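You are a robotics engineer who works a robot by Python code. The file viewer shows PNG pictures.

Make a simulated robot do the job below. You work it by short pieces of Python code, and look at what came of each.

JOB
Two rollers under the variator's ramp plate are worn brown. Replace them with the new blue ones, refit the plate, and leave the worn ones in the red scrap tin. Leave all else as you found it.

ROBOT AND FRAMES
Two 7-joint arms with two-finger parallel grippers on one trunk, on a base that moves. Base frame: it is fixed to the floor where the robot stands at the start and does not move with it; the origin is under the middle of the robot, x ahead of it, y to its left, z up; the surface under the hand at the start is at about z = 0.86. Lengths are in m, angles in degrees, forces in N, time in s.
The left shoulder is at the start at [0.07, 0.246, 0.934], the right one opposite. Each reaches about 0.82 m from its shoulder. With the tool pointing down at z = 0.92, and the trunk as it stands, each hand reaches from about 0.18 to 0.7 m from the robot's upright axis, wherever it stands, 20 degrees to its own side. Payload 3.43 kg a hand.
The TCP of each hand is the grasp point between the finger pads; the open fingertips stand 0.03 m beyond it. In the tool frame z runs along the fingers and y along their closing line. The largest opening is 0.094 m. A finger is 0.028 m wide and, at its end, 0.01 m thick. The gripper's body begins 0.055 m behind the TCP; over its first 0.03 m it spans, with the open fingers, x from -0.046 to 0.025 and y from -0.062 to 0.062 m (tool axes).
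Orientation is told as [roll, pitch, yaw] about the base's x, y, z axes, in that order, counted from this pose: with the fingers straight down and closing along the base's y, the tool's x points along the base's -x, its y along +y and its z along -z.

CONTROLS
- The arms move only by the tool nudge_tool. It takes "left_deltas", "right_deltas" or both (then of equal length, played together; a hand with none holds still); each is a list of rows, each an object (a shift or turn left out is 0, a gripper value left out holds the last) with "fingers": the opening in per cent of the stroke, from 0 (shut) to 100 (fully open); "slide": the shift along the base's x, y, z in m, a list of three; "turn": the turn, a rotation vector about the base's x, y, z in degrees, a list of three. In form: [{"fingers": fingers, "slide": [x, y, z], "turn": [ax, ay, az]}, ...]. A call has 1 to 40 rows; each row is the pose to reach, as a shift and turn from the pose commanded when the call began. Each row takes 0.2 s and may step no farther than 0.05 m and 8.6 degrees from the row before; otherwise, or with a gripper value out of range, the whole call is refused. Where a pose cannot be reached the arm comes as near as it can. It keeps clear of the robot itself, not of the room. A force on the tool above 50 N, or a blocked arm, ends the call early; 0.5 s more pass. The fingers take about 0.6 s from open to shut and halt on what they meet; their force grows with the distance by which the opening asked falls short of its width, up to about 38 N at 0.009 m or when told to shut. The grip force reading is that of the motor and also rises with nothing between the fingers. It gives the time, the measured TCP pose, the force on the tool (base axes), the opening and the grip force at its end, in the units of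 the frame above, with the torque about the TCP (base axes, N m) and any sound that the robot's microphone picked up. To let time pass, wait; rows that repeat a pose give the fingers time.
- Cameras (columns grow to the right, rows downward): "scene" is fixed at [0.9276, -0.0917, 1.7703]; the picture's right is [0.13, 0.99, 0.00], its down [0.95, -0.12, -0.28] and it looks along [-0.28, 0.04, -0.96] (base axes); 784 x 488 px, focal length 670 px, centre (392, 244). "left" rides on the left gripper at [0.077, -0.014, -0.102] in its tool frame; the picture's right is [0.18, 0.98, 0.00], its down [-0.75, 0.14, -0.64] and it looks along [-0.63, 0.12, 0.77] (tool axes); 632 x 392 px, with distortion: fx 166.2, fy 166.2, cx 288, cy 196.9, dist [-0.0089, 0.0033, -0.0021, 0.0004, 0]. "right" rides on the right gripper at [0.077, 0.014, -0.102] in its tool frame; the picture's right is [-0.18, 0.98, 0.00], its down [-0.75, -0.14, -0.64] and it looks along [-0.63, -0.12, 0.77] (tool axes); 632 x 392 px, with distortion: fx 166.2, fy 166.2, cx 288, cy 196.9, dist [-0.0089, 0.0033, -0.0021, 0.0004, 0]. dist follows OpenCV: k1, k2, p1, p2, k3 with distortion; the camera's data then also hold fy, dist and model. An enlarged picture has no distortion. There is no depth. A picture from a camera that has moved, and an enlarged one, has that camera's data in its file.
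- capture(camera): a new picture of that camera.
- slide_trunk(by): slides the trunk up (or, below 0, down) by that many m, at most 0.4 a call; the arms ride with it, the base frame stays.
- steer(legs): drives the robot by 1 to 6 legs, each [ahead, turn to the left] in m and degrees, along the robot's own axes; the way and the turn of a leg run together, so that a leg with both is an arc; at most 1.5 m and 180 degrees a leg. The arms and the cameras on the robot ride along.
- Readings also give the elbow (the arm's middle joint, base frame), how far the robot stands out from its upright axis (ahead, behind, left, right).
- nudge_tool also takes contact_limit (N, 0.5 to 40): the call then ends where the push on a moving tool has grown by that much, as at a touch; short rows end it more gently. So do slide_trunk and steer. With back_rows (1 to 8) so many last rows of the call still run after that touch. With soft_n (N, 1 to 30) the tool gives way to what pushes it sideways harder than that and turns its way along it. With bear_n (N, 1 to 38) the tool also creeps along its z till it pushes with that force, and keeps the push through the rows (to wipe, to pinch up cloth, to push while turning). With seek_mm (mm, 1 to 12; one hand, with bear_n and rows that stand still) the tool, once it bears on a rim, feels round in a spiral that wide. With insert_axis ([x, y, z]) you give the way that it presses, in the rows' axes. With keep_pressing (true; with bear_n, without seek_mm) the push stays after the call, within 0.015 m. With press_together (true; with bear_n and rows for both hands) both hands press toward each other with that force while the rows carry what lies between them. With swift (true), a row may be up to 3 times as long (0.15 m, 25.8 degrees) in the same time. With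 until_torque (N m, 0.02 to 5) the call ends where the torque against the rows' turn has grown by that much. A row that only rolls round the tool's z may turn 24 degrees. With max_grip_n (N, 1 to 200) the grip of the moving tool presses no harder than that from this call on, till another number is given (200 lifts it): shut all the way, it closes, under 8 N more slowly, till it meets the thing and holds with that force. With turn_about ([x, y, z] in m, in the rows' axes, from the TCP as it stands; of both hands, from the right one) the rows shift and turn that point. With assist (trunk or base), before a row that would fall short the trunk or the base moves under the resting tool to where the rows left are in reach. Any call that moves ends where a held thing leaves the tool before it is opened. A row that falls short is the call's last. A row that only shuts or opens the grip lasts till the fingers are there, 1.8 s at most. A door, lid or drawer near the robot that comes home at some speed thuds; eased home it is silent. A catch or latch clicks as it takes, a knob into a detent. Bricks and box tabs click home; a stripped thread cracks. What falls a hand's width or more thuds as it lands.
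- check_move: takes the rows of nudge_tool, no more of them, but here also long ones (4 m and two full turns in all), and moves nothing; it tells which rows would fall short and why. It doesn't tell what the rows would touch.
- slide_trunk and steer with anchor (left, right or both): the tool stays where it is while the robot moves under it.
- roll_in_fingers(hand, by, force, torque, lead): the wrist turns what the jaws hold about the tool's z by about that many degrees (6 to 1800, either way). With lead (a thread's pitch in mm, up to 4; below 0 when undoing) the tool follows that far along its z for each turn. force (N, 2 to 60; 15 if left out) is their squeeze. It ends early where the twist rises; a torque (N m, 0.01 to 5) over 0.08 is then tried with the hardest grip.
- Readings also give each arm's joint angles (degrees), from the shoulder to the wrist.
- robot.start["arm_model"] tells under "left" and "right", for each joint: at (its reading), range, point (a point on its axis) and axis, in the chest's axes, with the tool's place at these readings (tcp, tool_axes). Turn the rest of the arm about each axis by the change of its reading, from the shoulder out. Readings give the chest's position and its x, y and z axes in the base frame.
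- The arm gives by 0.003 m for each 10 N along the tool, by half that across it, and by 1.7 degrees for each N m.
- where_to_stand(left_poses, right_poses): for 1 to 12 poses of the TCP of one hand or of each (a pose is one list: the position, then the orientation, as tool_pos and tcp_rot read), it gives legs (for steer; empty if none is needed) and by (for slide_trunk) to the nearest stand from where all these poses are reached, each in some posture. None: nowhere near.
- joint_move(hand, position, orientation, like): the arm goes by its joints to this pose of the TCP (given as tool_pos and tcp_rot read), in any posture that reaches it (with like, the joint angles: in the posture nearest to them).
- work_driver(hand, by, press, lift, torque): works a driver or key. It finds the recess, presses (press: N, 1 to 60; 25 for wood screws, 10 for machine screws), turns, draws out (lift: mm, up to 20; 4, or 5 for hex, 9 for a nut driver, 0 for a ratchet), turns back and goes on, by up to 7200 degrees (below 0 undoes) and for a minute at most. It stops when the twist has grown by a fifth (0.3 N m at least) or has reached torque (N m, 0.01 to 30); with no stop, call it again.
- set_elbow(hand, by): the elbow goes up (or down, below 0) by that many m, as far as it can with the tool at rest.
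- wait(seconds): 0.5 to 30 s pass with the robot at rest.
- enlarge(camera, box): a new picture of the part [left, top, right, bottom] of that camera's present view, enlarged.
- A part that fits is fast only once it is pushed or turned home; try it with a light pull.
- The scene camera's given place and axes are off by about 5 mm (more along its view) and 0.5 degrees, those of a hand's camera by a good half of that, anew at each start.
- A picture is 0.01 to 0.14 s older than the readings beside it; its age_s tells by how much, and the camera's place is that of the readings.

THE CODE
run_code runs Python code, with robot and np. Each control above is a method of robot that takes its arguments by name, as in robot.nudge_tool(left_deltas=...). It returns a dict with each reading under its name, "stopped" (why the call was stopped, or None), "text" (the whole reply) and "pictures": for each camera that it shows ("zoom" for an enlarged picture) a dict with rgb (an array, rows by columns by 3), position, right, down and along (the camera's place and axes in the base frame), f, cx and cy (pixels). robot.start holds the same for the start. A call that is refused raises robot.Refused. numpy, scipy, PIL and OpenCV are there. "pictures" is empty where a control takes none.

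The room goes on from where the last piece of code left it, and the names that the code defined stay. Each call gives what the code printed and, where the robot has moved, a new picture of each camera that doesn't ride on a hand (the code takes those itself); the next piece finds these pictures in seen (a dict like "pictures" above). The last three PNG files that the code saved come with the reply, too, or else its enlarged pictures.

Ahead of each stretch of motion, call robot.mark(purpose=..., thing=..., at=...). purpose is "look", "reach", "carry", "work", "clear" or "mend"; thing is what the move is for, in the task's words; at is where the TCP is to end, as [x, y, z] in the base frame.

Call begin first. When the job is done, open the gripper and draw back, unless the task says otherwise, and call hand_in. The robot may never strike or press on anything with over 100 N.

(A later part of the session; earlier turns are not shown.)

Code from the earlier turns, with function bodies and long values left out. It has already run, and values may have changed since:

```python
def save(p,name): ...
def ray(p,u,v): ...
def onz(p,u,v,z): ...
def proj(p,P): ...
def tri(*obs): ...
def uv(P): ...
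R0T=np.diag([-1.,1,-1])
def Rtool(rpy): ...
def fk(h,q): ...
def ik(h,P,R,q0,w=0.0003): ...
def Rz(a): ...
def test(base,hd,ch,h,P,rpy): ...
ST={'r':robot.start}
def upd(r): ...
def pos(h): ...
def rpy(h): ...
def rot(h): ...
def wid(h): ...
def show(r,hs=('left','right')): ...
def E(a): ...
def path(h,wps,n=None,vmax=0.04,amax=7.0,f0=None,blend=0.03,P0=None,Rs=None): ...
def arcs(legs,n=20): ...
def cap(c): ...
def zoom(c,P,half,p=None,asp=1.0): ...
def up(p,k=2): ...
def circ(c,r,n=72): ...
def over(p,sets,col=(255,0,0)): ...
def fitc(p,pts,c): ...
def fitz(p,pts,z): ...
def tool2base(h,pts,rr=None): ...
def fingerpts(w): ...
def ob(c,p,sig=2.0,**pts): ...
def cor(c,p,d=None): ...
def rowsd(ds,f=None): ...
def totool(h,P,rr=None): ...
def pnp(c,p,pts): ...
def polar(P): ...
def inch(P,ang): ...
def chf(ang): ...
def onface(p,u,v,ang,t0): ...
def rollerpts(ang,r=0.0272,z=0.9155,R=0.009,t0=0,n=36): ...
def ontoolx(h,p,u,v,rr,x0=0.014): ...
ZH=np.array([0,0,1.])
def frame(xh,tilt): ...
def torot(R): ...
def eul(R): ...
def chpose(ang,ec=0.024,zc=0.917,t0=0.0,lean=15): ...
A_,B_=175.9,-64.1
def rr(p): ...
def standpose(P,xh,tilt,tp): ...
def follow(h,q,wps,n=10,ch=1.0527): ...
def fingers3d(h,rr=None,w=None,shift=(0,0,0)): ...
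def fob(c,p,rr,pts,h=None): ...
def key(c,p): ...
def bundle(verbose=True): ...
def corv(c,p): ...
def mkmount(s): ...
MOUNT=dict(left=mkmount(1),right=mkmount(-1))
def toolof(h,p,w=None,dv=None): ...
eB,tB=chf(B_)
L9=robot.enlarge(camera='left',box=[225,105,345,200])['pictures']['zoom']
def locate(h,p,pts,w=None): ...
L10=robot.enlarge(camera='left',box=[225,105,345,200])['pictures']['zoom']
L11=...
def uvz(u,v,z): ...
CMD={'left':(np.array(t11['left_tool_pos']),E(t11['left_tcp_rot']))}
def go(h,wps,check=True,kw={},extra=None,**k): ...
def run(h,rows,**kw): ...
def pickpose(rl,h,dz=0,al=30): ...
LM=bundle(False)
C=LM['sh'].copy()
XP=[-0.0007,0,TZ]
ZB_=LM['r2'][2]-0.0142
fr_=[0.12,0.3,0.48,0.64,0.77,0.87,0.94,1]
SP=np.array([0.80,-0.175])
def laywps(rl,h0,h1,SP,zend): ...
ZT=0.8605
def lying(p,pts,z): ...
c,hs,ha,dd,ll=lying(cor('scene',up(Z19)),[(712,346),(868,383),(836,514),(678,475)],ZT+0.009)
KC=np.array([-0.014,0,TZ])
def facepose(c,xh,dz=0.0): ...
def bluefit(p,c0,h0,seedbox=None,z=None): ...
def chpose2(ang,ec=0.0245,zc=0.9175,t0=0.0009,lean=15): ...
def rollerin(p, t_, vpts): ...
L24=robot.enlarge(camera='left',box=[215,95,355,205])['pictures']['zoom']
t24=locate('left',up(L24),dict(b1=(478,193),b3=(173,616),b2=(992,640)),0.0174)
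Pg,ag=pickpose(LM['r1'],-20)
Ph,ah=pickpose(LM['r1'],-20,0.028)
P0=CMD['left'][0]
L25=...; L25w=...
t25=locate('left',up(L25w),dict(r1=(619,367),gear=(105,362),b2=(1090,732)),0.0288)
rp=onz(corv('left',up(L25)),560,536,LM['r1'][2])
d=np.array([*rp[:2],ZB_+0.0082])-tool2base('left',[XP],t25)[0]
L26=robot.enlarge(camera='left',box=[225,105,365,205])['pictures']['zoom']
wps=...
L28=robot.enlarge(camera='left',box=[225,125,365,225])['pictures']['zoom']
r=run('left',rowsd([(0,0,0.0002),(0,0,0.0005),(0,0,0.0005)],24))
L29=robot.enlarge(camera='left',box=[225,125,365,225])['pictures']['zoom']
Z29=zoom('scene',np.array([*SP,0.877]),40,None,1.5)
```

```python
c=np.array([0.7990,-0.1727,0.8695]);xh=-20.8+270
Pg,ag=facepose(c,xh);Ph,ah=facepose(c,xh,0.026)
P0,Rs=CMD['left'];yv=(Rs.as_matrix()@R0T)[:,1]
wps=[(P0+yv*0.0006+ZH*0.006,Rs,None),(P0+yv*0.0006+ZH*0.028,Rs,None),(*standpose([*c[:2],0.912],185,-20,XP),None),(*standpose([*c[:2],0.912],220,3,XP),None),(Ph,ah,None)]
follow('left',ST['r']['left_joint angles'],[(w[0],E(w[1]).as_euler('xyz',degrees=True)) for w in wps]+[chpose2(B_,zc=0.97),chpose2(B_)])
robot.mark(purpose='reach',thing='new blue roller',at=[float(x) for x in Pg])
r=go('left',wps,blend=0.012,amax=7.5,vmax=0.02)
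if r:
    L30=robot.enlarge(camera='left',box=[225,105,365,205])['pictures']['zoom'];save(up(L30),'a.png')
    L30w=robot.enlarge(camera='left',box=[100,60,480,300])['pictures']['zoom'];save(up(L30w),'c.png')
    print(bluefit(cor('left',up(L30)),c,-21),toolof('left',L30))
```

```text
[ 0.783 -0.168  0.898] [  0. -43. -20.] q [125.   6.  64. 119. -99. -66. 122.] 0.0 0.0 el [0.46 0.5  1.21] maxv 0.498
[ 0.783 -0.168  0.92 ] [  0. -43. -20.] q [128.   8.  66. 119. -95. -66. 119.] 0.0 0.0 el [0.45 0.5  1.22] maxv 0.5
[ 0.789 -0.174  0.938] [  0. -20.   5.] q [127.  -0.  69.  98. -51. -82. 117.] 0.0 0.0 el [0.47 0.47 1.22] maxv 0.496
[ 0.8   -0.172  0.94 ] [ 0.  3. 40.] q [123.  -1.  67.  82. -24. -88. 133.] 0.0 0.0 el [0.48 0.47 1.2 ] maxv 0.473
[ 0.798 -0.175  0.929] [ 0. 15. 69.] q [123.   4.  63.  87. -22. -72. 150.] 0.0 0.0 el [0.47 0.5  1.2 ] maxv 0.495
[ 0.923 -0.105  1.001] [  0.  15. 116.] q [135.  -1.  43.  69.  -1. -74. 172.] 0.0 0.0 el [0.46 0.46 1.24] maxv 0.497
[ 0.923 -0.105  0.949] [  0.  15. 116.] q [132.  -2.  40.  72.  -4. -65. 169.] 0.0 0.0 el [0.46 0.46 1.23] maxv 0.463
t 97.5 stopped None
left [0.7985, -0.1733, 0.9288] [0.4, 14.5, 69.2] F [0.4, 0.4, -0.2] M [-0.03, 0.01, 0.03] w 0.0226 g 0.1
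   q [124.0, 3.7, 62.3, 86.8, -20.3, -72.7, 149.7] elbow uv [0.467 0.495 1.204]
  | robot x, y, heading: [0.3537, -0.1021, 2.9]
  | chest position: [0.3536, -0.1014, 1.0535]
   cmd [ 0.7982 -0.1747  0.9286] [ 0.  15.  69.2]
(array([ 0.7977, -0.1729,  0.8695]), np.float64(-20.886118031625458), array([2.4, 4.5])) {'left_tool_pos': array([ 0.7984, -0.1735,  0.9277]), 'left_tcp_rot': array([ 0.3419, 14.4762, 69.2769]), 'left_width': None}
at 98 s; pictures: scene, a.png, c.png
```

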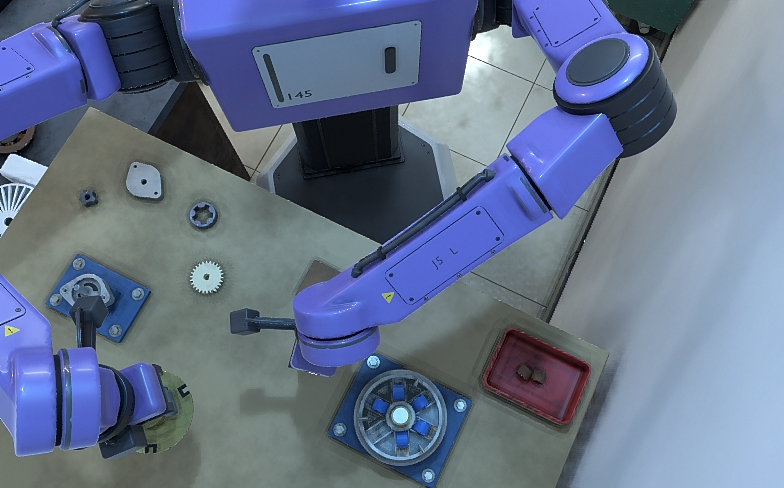

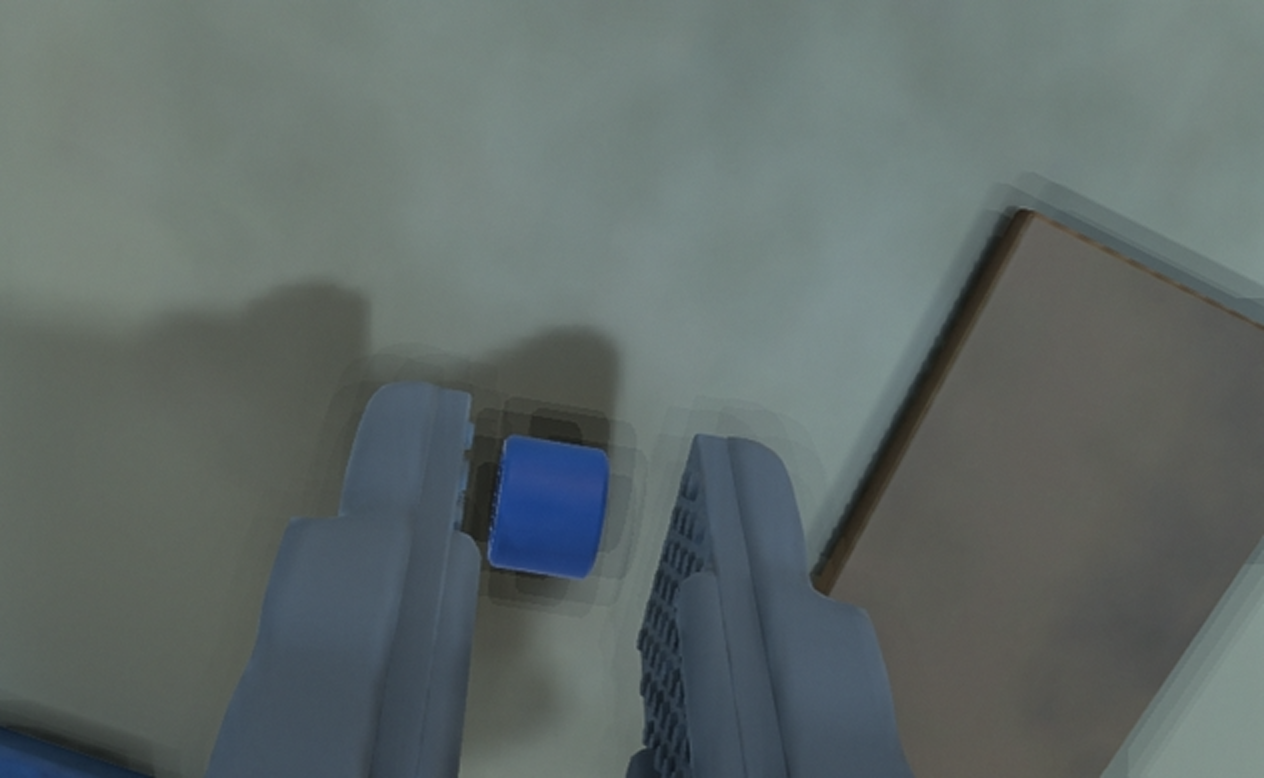

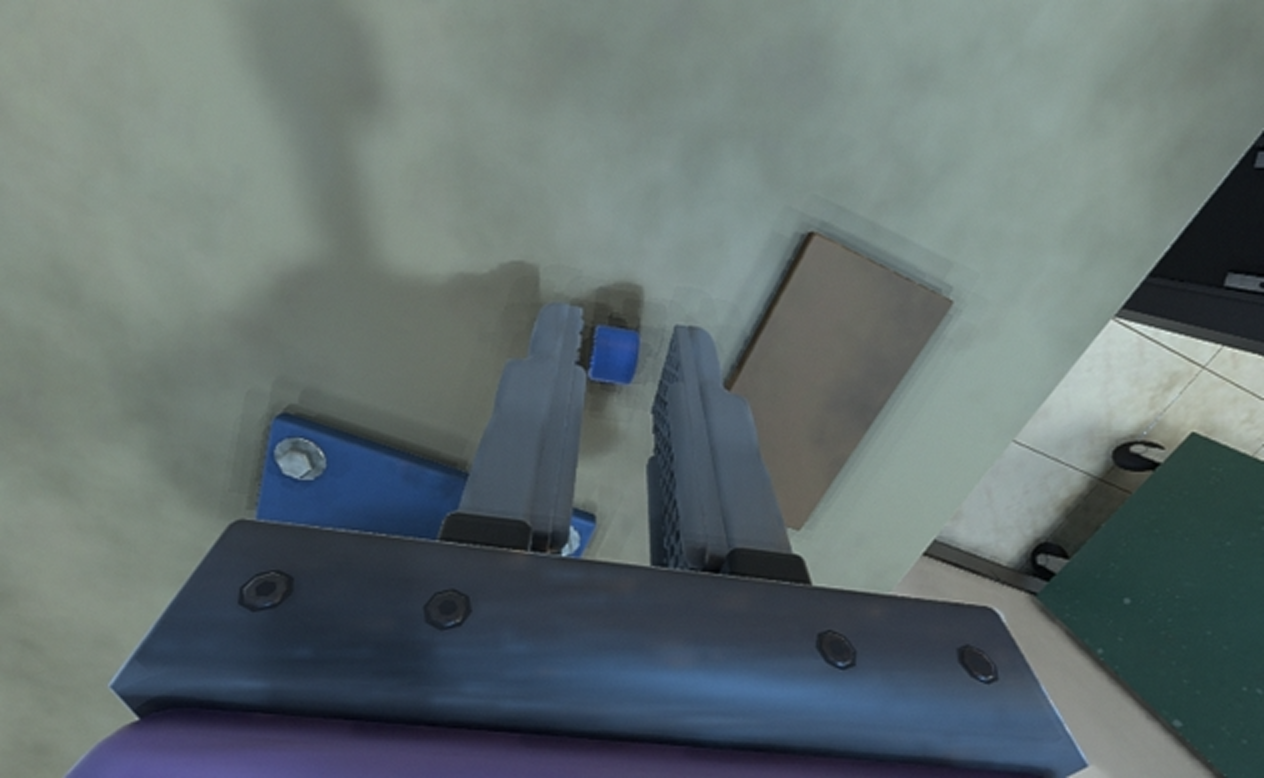

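```python
t30=locate('left',up(L30w),dict(b3=(295,464)),0.0226)
c30,h30,e_=bluefit(corv('left',up(L30)),c,-21);print(c30,h30,e_,t30)
CMD['left']=(np.array(t30['left_tool_pos']),E(t30['left_tcp_rot']))
e_,_=chf(h30+270)
d=(c30-e_*0.004+ZH*0.002)-tool2base('left',[KC],t30)[0];print(d)
assert np.linalg.norm(d[:2])<0.004 and -0.028<d[2]<-0.023
r=run('left',rowsd([np.r_[d[:2]*min(1,2.5*t),d[2]*t] for t in(0.15,0.4,0.65,0.85,1)]),contact_limit=4)
if not r['stopped']:
    robot.mark(purpose='work',thing='new blue roller',at=[float(x) for x in CMD['left'][0]])
    r=run('left',rowsd([(0,0,0)]*2,0),max_grip_n=15)
L31=robot.enlarge(camera='left',box=[225,105,365,205])['pictures']['zoom'];save(up(L31),'a.png')
if 0.012<r['left_width']<0.0145:
    Pg,ag=chpose2(B_);Ph,ah=chpose2(B_,zc=0.948)
    robot.mark(purpose='carry',thing='new blue roller',at=[float(x) for x in Pg])
    P0=CMD['left'][0]
    r=go('left',[(P0+[0,0,0.045],(0,15,73),None),(P0+[0.04,0.02,0.095],(0,15,92),None),(Ph+[-0.008,-0.008,0.022],(0,15,113),None),(Ph,ah,None)],blend=0.02,vmax=0.035)
    L32=robot.enlarge(camera='left',box=[225,105,345,200])['pictures']['zoom'];save(up(L32),'b.png')
    R32=zoom('right',np.array([0.914,-0.095,0.932]),26,None,1.5);save(up(R32),'c.png')
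```

```text
locate [-0.0009  0.0002 -0.0005] res 1.08
[ 0.7985 -0.173   0.8695] -20.888311485537898 [2.2 4.1] {'left_tool_pos': array([ 0.7992, -0.1737,  0.9283]), 'left_tcp_rot': array([ 0.3419, 14.4762, 69.2769]), 'left_width': 0.0226}
[-0.0014 -0.0017 -0.0258]
t 99.1 stopped None
left [0.796, -0.1756, 0.9036] [0.4, 14.5, 69.2] F [0.5, -0.7, -0.8] M [0.02, -0.02, 0.01] w 0.0226 g 0.1
   q [122.4, 2.6, 60.5, 87.5, -22.3, -68.9, 148.5] elbow uv [0.471 0.49  1.193]
  | robot x, y, heading: [0.3537, -0.1021, 2.9]
  | chest position: [0.3536, -0.1014, 1.0535]
   cmd [ 0.7978 -0.1754  0.9025] [ 0.3 14.5 69.3]
t 100.5 stopped None
left [0.796, -0.1752, 0.9035] [0.5, 14.5, 69.2] F [-0.3, 0.4, -0.9] M [0.01, -0.01, -0.03] w 0.0133 g 14.8
   q [122.4, 2.6, 60.4, 87.5, -22.2, -69.0, 148.5] elbow uv [0.471 0.49  1.193]
  | left_mean force: [0.02, 0.12, 0.04]
  | right_mean force: [0.19, 0.3, -1.43]
  | robot x, y, heading: [0.3537, -0.1021, 2.9]
  | chest position: [0.3536, -0.1014, 1.0535]
   cmd [ 0.7978 -0.1754  0.9025] [ 0.3 14.5 69.3]
t 103.3 stopped None
left [0.9218, -0.105, 0.9809] [-0.1, 15.3, 115.8] F [0.9, -0.3, 0.3] M [-0.04, 0.01, -0.01] w 0.0133 g 15.2
   q [137.7, -6.2, 34.2, 71.1, 8.2, -67.7, 164.2] elbow uv [0.46  0.436 1.247]
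  | robot x, y, heading: [0.3537, -0.1021, 2.9]
  | chest position: [0.3536, -0.1014, 1.0533]
   cmd [ 0.9235 -0.1054  0.9791] [  0.   15.  115.9]
at 103 s; pictures: scene, a.png, b.png, c.png
```

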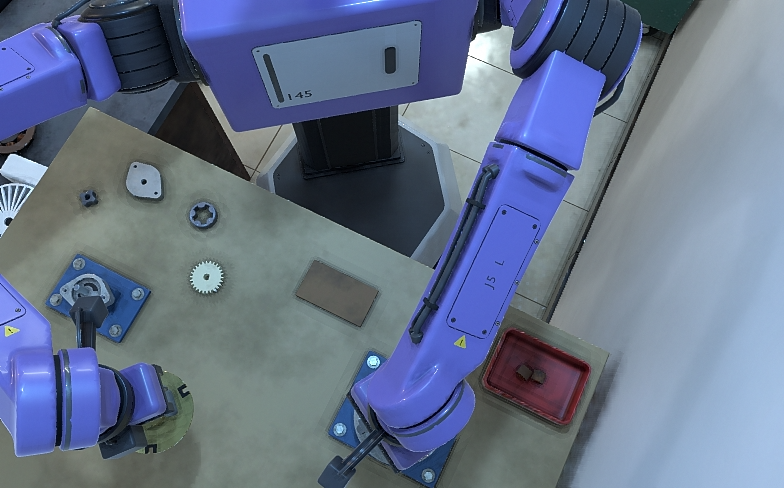

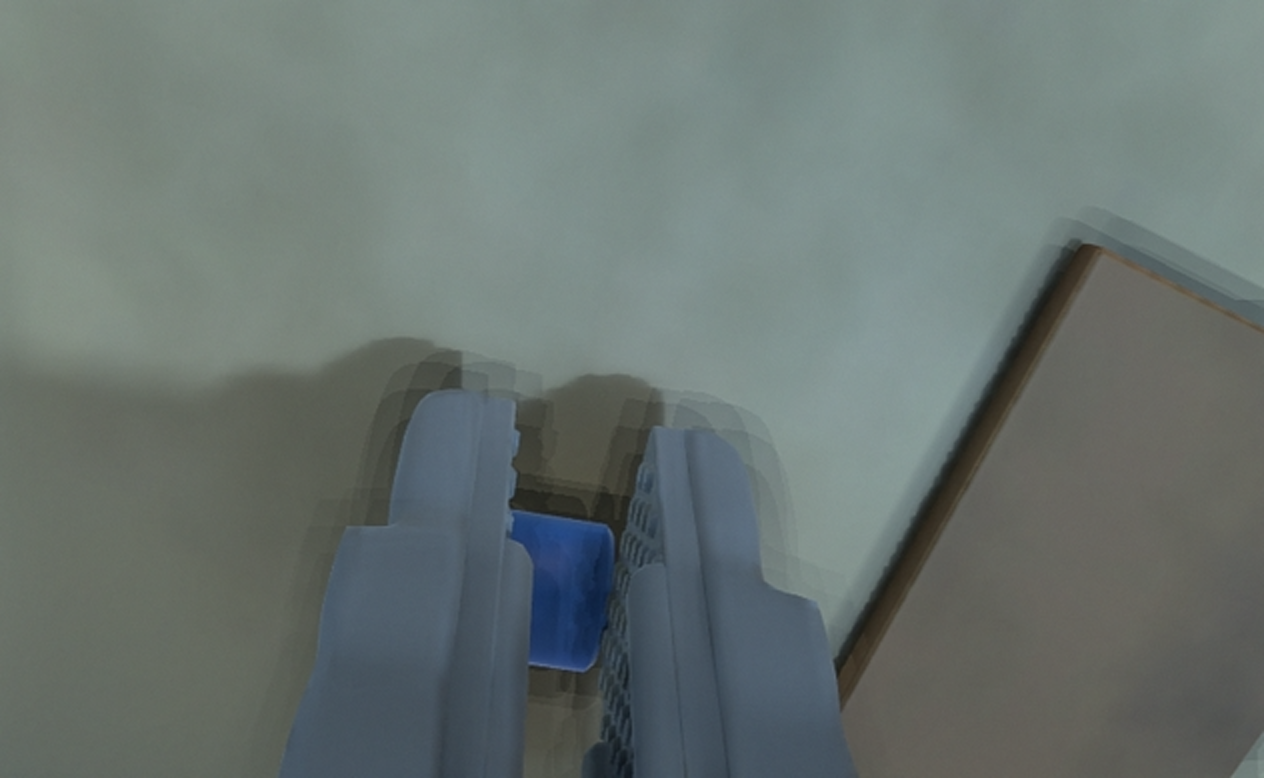

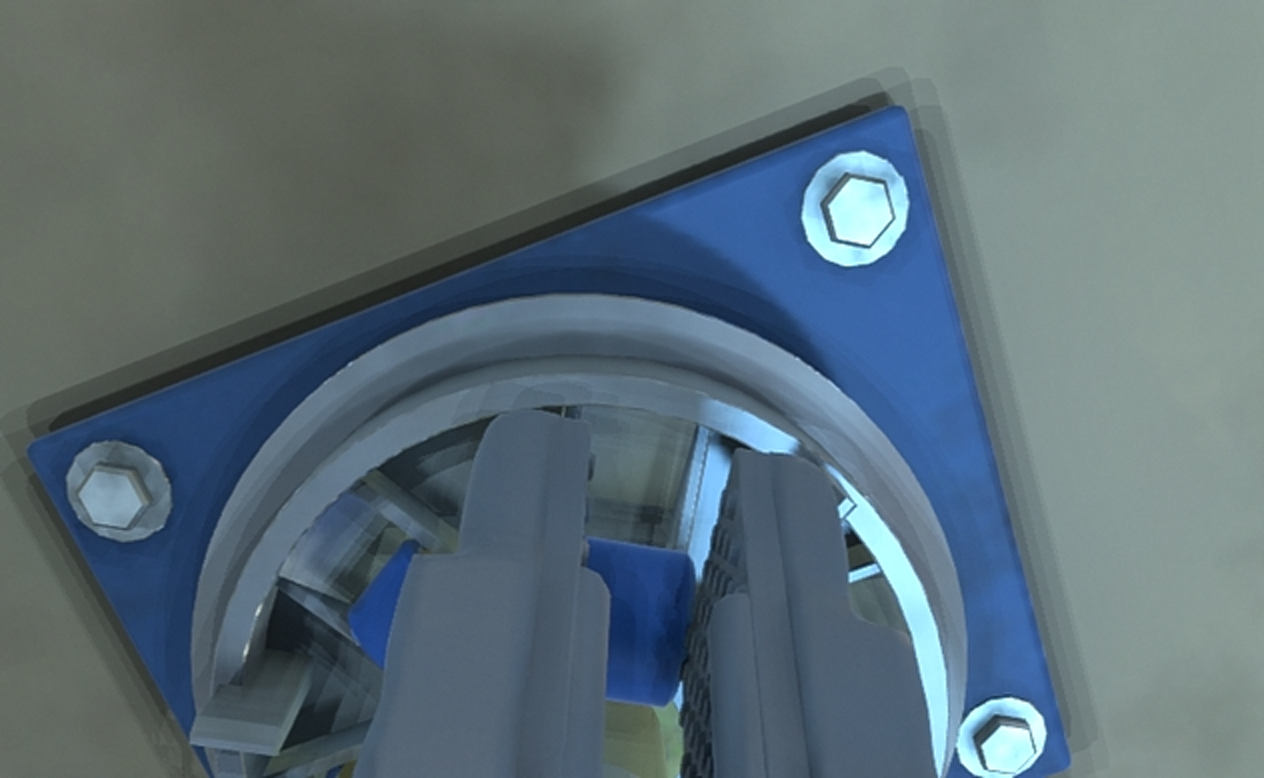

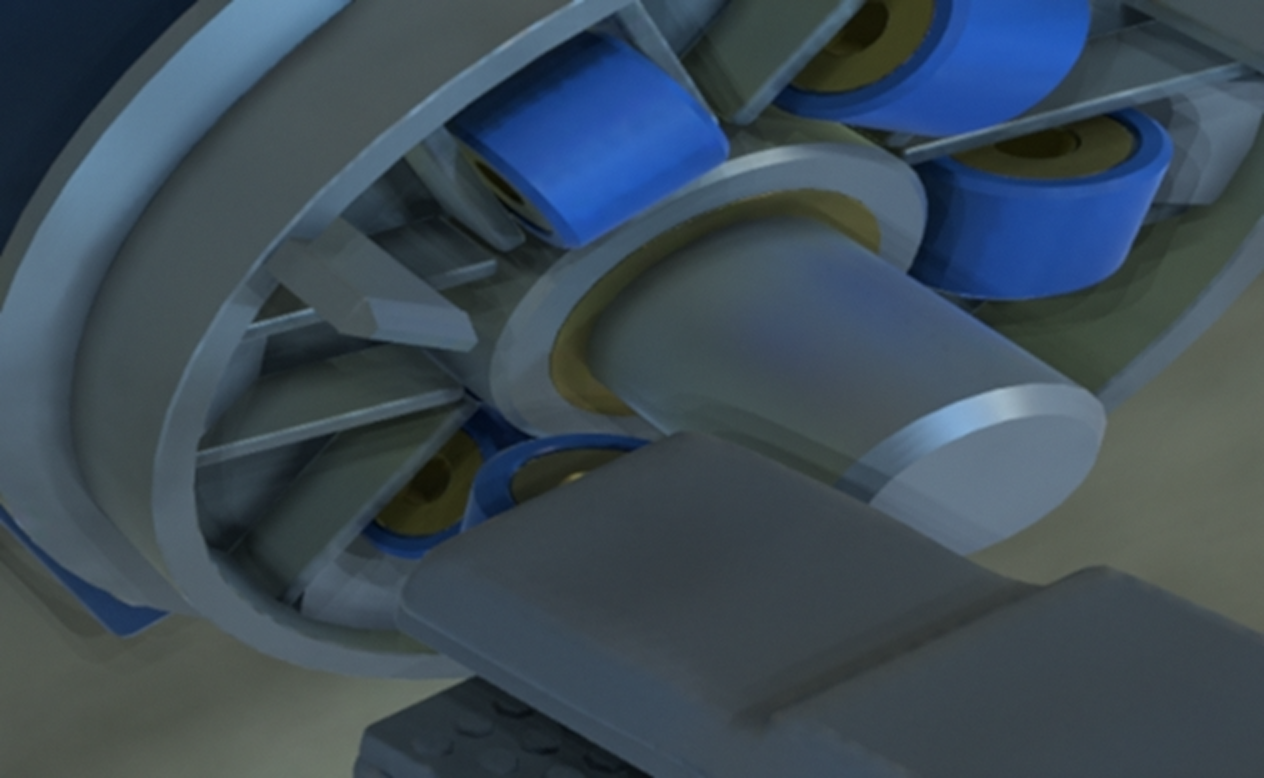

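```python
t32=locate('left',up(L32),dict(b3=(860,211),b4=(112,497),b1=(1007,745)),0.0133)
t11=locate('left',up(L11),dict(b3=(870,208),b4=(108,500),b1=(1016,750)),0.0133)
t9=locate('left',up(L9),dict(b3=(910,220),b4=(50,546)),0.017)
t10=locate('left',up(L10),dict(b3=(905,224),b4=(46,550)),0.017)
for n,t_ in(('down',t9),('closed',t10),('lifted',t11),('now',t32)): print(n,inch(tool2base('left',[KC],t_)[0],B_),t_['left_tcp_rot'])
x=rollerin(corv('left',up(L32)),t32,[(640,544),(635,703)]);print('roller in tool',x,inch(tool2base('left',[(x[0],0,x[1])],t32)[0],B_))
CMD['left']=(np.array(t32['left_tool_pos']),E(t32['left_tcp_rot']))
k=inch(tool2base('left',[KC],t32)[0],B_);dl=tB*(0.0009-k[1])+eB*(0.0247-k[0]);H_=k[2]-0.9172;print(dl,H_)
assert np.linalg.norm(dl)<0.003 and 0.028<H_<0.035
zs=np.array([0.004,0.009,0.013,0.016,0.0185,0.021,0.023,0.025,0.027,0.029,0.0303,0.0313])*H_/0.0313
r=run('left',rowsd([dl*min(1,(i+1)/2)-ZH*z_ for i,z_ in enumerate(zs)]),contact_limit=3)
L33=robot.enlarge(camera='left',box=[225,105,345,200])['pictures']['zoom'];save(up(L33),'a.png')
R33=zoom('right',np.array([0.914,-0.095,0.922]),22,None,1.5);save(up(R33),'b.png')
```

```text
locate [-0.0013 -0.0002  0.0003] res 1.63
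locate [ 0.      0.0001 -0.0003] res 0.68
locate [-0.0003 -0.0001  0.0001] res 0.41
locate [ 0.0011 -0.0006  0.0007] res 1.37
down [0.0239 0.0015 0.9178] [ -0.01    14.8101 116.0148]
closed [0.0246 0.001  0.9181] [  0.0155  14.6674 115.9862]
lifted [0.0241 0.0014 0.9441] [ -0.0082  14.858  116.0141]
now [0.0244 0.0009 0.9482] [  0.0277  15.2477 115.8462]
roller in tool [-0.0114  0.0319] [0.0278 0.0009 0.9456]
[ 0.0001 -0.0002  0.    ] 0.031015702586629668
t 106.0 stopped None
left [0.9212, -0.1054, 0.948] [0.1, 15.2, 116.0] F [0.3, -0.9, 1.0] M [-0.02, 0.01, -0.01] w 0.0133 g 14.8
   q [135.7, -6.9, 32.9, 72.9, 6.9, -63.0, 162.1] elbow uv [0.465 0.441 1.241]
  | robot x, y, heading: [0.3537, -0.1021, 2.9]
  | chest position: [0.3535, -0.1014, 1.0533]
   cmd [ 0.9235 -0.1055  0.9483] [  0.   15.2 115.8]
at 106 s; pictures: scene, a.png, b.png
```

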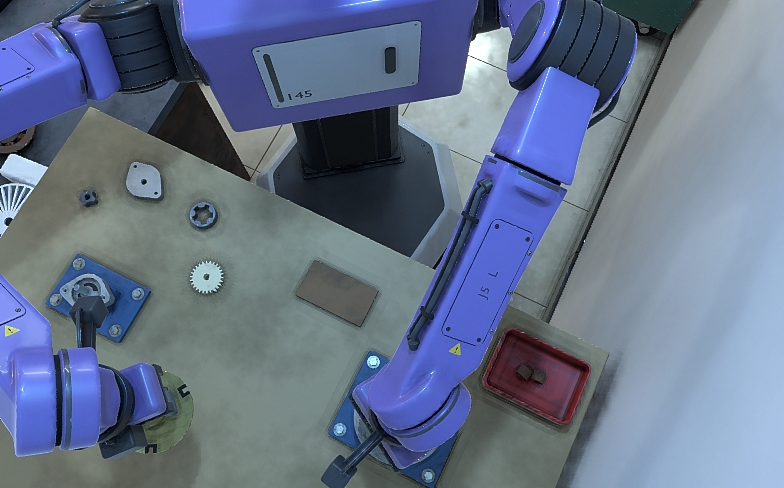

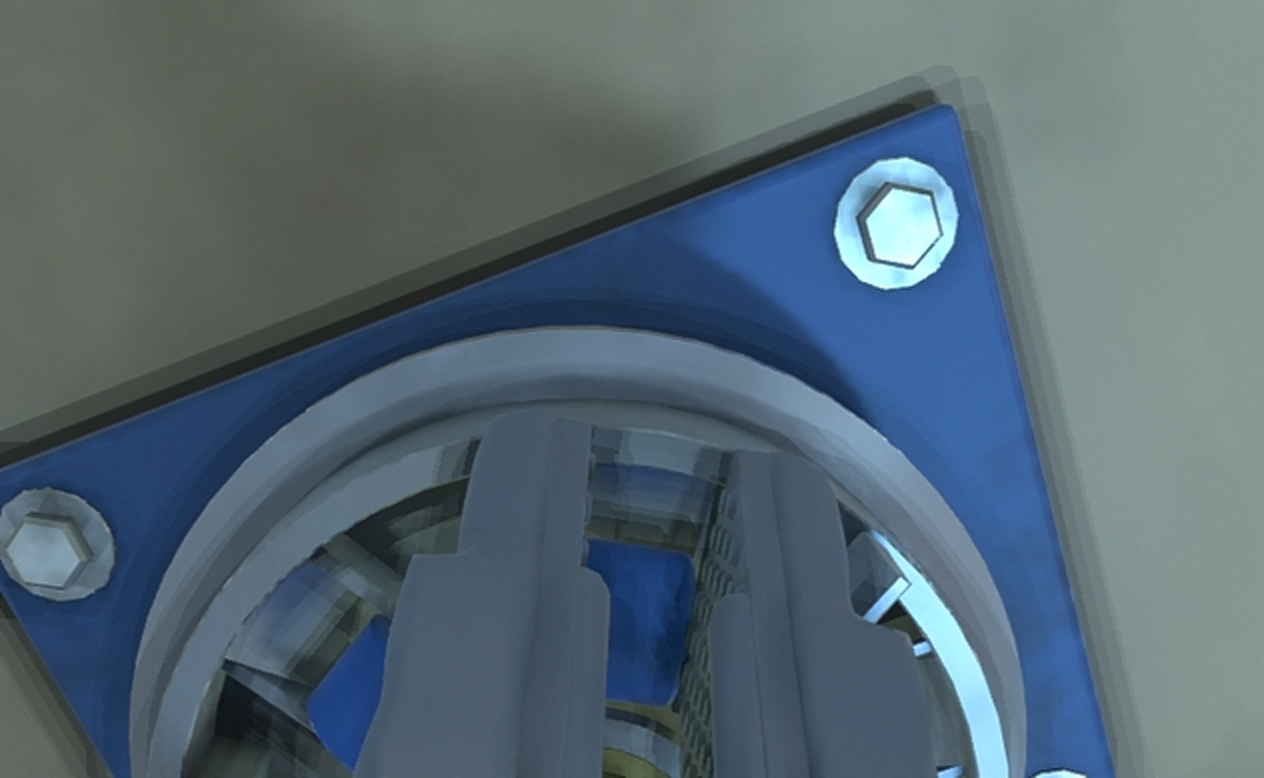

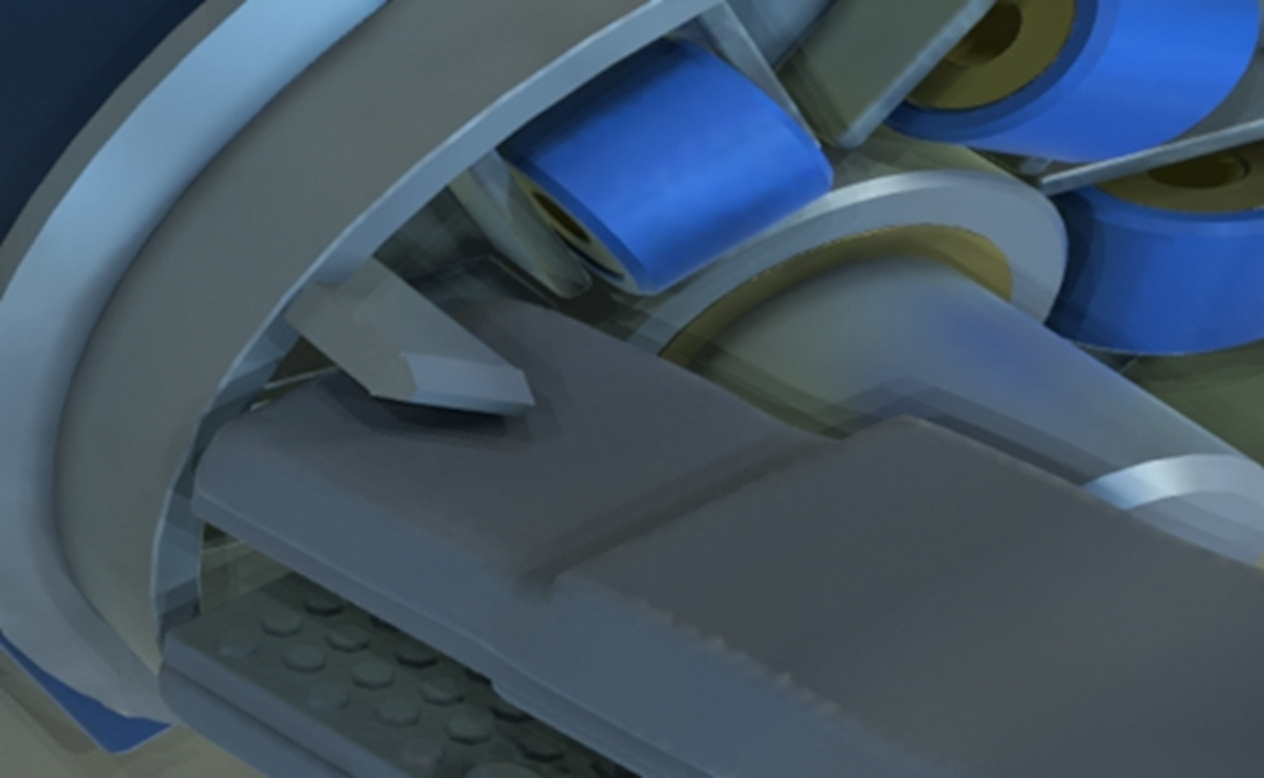

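```python
robot.mark(purpose='clear',thing='new blue roller',at=[float(x) for x in CMD['left'][0]+ZH*0.027])
d=tB*0.0009
r=run('left',rowsd([d+ZH*0.0002,d+ZH*0.0004],18))
r=run('left',rowsd([ZH*z_ for z_ in(0.002,0.006,0.011,0.016,0.021,0.026)]),contact_limit=6)
L34=robot.enlarge(camera='left',box=[225,105,345,200])['pictures']['zoom'];save(up(L34),'a.png')
R34=zoom('right',np.array([0.912,-0.09,0.925]),28,None,1.5);save(up(R34),'b.png')
def campose(h,P,a):
    R=Rtool(a);Rc=R@MOUNT[h][1];return dict(position=np.array(P)+R@MOUNT[h][0],right=Rc[:,0],down=Rc[:,1],along=Rc[:,2],f=166.2,cx=288,cy=196.9)
for P,a in[((0.78,0.11,1.08),(0,0,15)),((0.80,0.13,1.06),(0,0,20)),((0.77,0.12,1.08),(0,0,0))]:
    print(proj(campose('left',P,a),[*C[:2],0.93]),uv(np.array(P)));follow('left',ST['r']['left_joint angles'],[(CMD['left'][0]+[0,0,0.05],(0,13,108)),(P,a)])
```

```text
t 107.0 stopped None
left [0.9228, -0.1053, 0.9505] [0.1, 15.2, 116.0] F [1.0, -0.1, -0.7] M [0.02, -0.01, 0.03] w 0.0172 g 0.1
   q [135.6, -7.0, 32.9, 72.6, 7.0, -63.2, 162.0] elbow uv [0.465 0.437 1.238]
  | robot x, y, heading: [0.3536, -0.1021, 2.9]
  | chest position: [0.3534, -0.1014, 1.0533]
   cmd [ 0.9243 -0.1051  0.9487] [  0.   15.2 115.8]
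t 108.7 stopped None
left [0.9222, -0.1063, 0.9761] [0.0, 15.3, 115.9] F [-0.9, 0.5, 0.0] M [-0.01, 0.01, -0.01] w 0.0173 g 0.1
   q [137.6, -6.7, 33.5, 71.1, 8.9, -67.2, 163.4] elbow uv [0.461 0.436 1.247]
  | robot x, y, heading: [0.3537, -0.1021, 2.9]
  | chest position: [0.3535, -0.1014, 1.0533]
   cmd [ 0.9243 -0.1051  0.9747] [  0.   15.2 115.8]
[147.274  150.3687] [0.5898 0.5223 1.08  ]
[ 0.924 -0.105  1.025] [  0  13 108] q [137.  -6.  36.  62.  12. -82. 162.] 0.0 0.0 el [0.46 0.44 1.25] maxv 0.436
[0.78 0.11 1.08] [ 0  0 15] q [ 156.   39.   47.  105.  -10. -107.   91.] 0.0 0.0 el [0.26 0.55 1.26] maxv 0.553
[111.2302 123.1843] [0.5954 0.55   1.06  ]
[ 0.924 -0.105  1.025] [  0  13 108] q [137.  -6.  36.  62.  12. -82. 162.] 0.0 0.0 el [0.46 0.44 1.25] maxv 0.436
[0.8  0.13 1.06] [ 0  0 20] q [ 154.   40.   44.  103.  -14. -103.   91.] 0.0 0.0 el [0.26 0.56 1.26] maxv 0.559
[169.1514 183.6236] [0.5759 0.5251 1.08  ]
[ 0.924 -0.105  1.025] [  0  13 108] q [137.  -6.  36.  62.  12. -82. 162.] 0.0 0.0 el [0.46 0.44 1.25] maxv 0.436
[0.77 0.12 1.08] [0 0 0] q [ 154.   44.   51.  107.  -11. -110.   80.] 0.0 0.0 el [0.24 0.57 1.25] maxv 0.567
at 109 s; pictures: scene, a.png, b.png
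```

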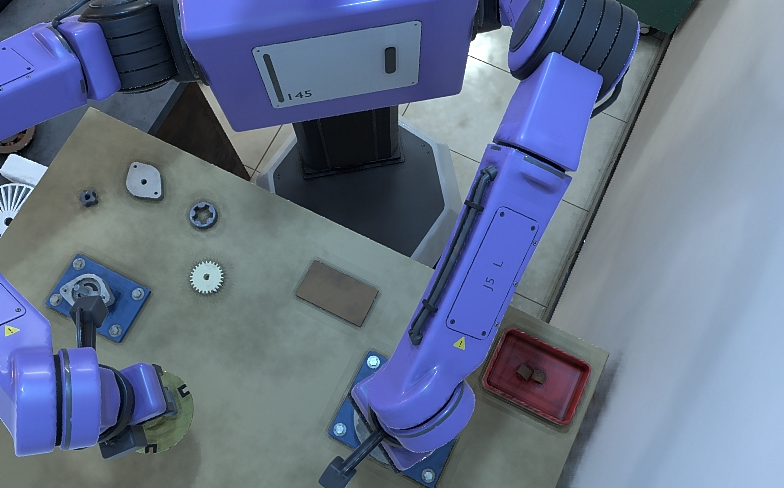

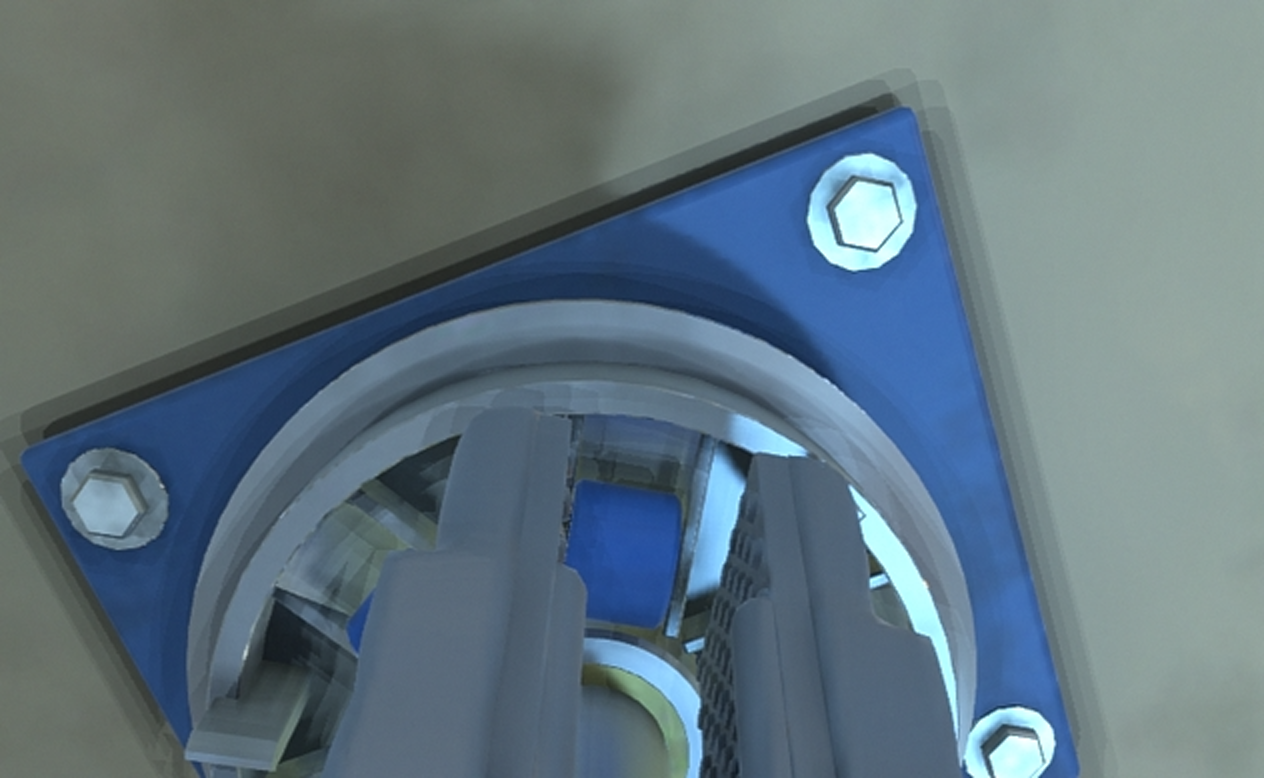

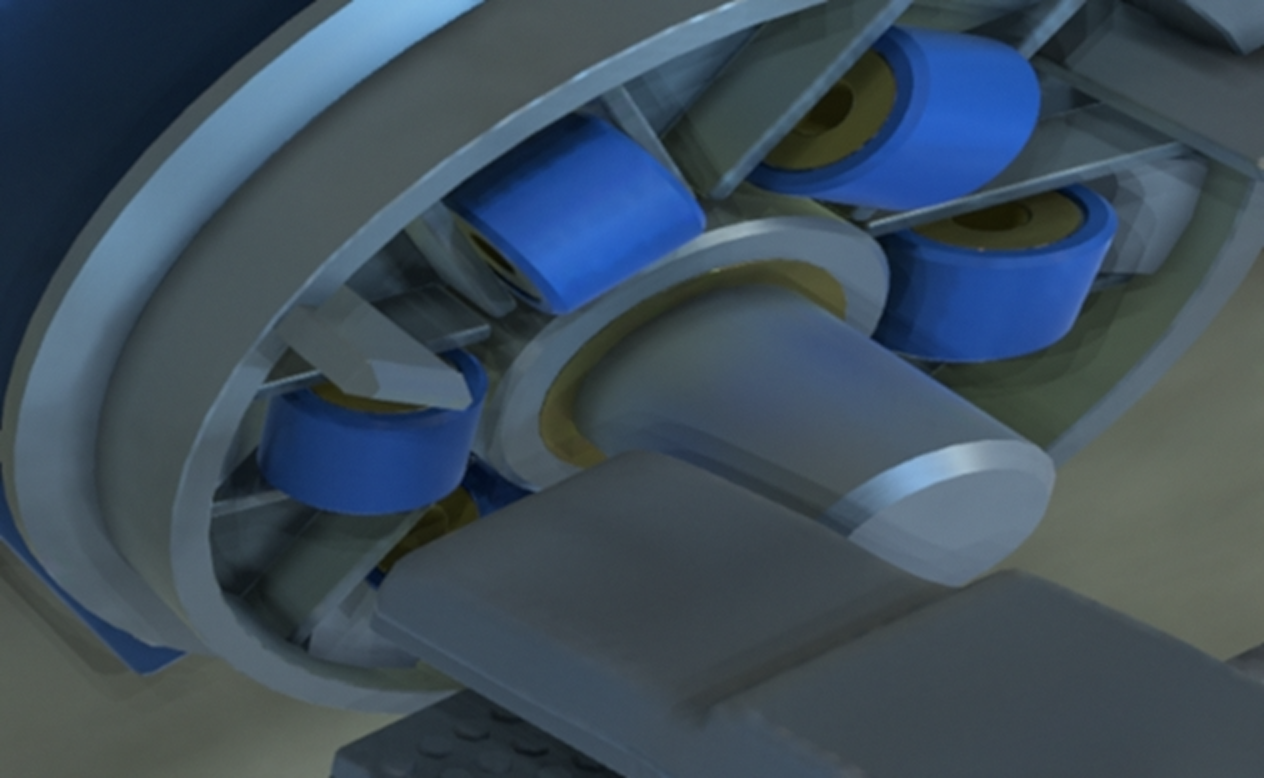

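```python
robot.mark(purpose='clear',thing='new blue roller',at=[0.775,0.112,1.08])
P0=CMD['left'][0]
r=go('left',[(P0+[0,0,0.045],(0,14,110),18),((0.84,0.02,1.065),(0,5,60),80),((0.775,0.112,1.08),(0,0,20),100)],blend=0.03,f0=18,amax=7.5)
Z35=robot.enlarge(camera='scene',box=[355,370,445,460])['pictures']['zoom'];save(up(Z35),'a.png')
L35=zoom('left',np.array([*C[:2],0.925]),36,None,1.45);save(up(L35),'b.png')
R35=robot.enlarge(camera='right',box=[215,115,365,210])['pictures']['zoom'];save(up(R35),'c.png')
```

```text
t 113.1 stopped None
left [0.7729, 0.112, 1.0812] [-0.3, 0.0, 20.1] F [-0.2, 0.1, -0.5] M [-0.02, -0.02, -0.02] w 0.0923 g 0.1
   q [158.5, 39.2, 44.8, 106.2, -9.3, -104.9, 94.7] elbow uv [0.247 0.544 1.267]
  | robot x, y, heading: [0.3537, -0.1021, 2.9]
  | chest position: [0.3536, -0.1013, 1.0534]
   cmd [0.775 0.112 1.08 ] [-0.  0. 20.]
at 113 s; pictures: scene, a.png, b.png, c.png
```

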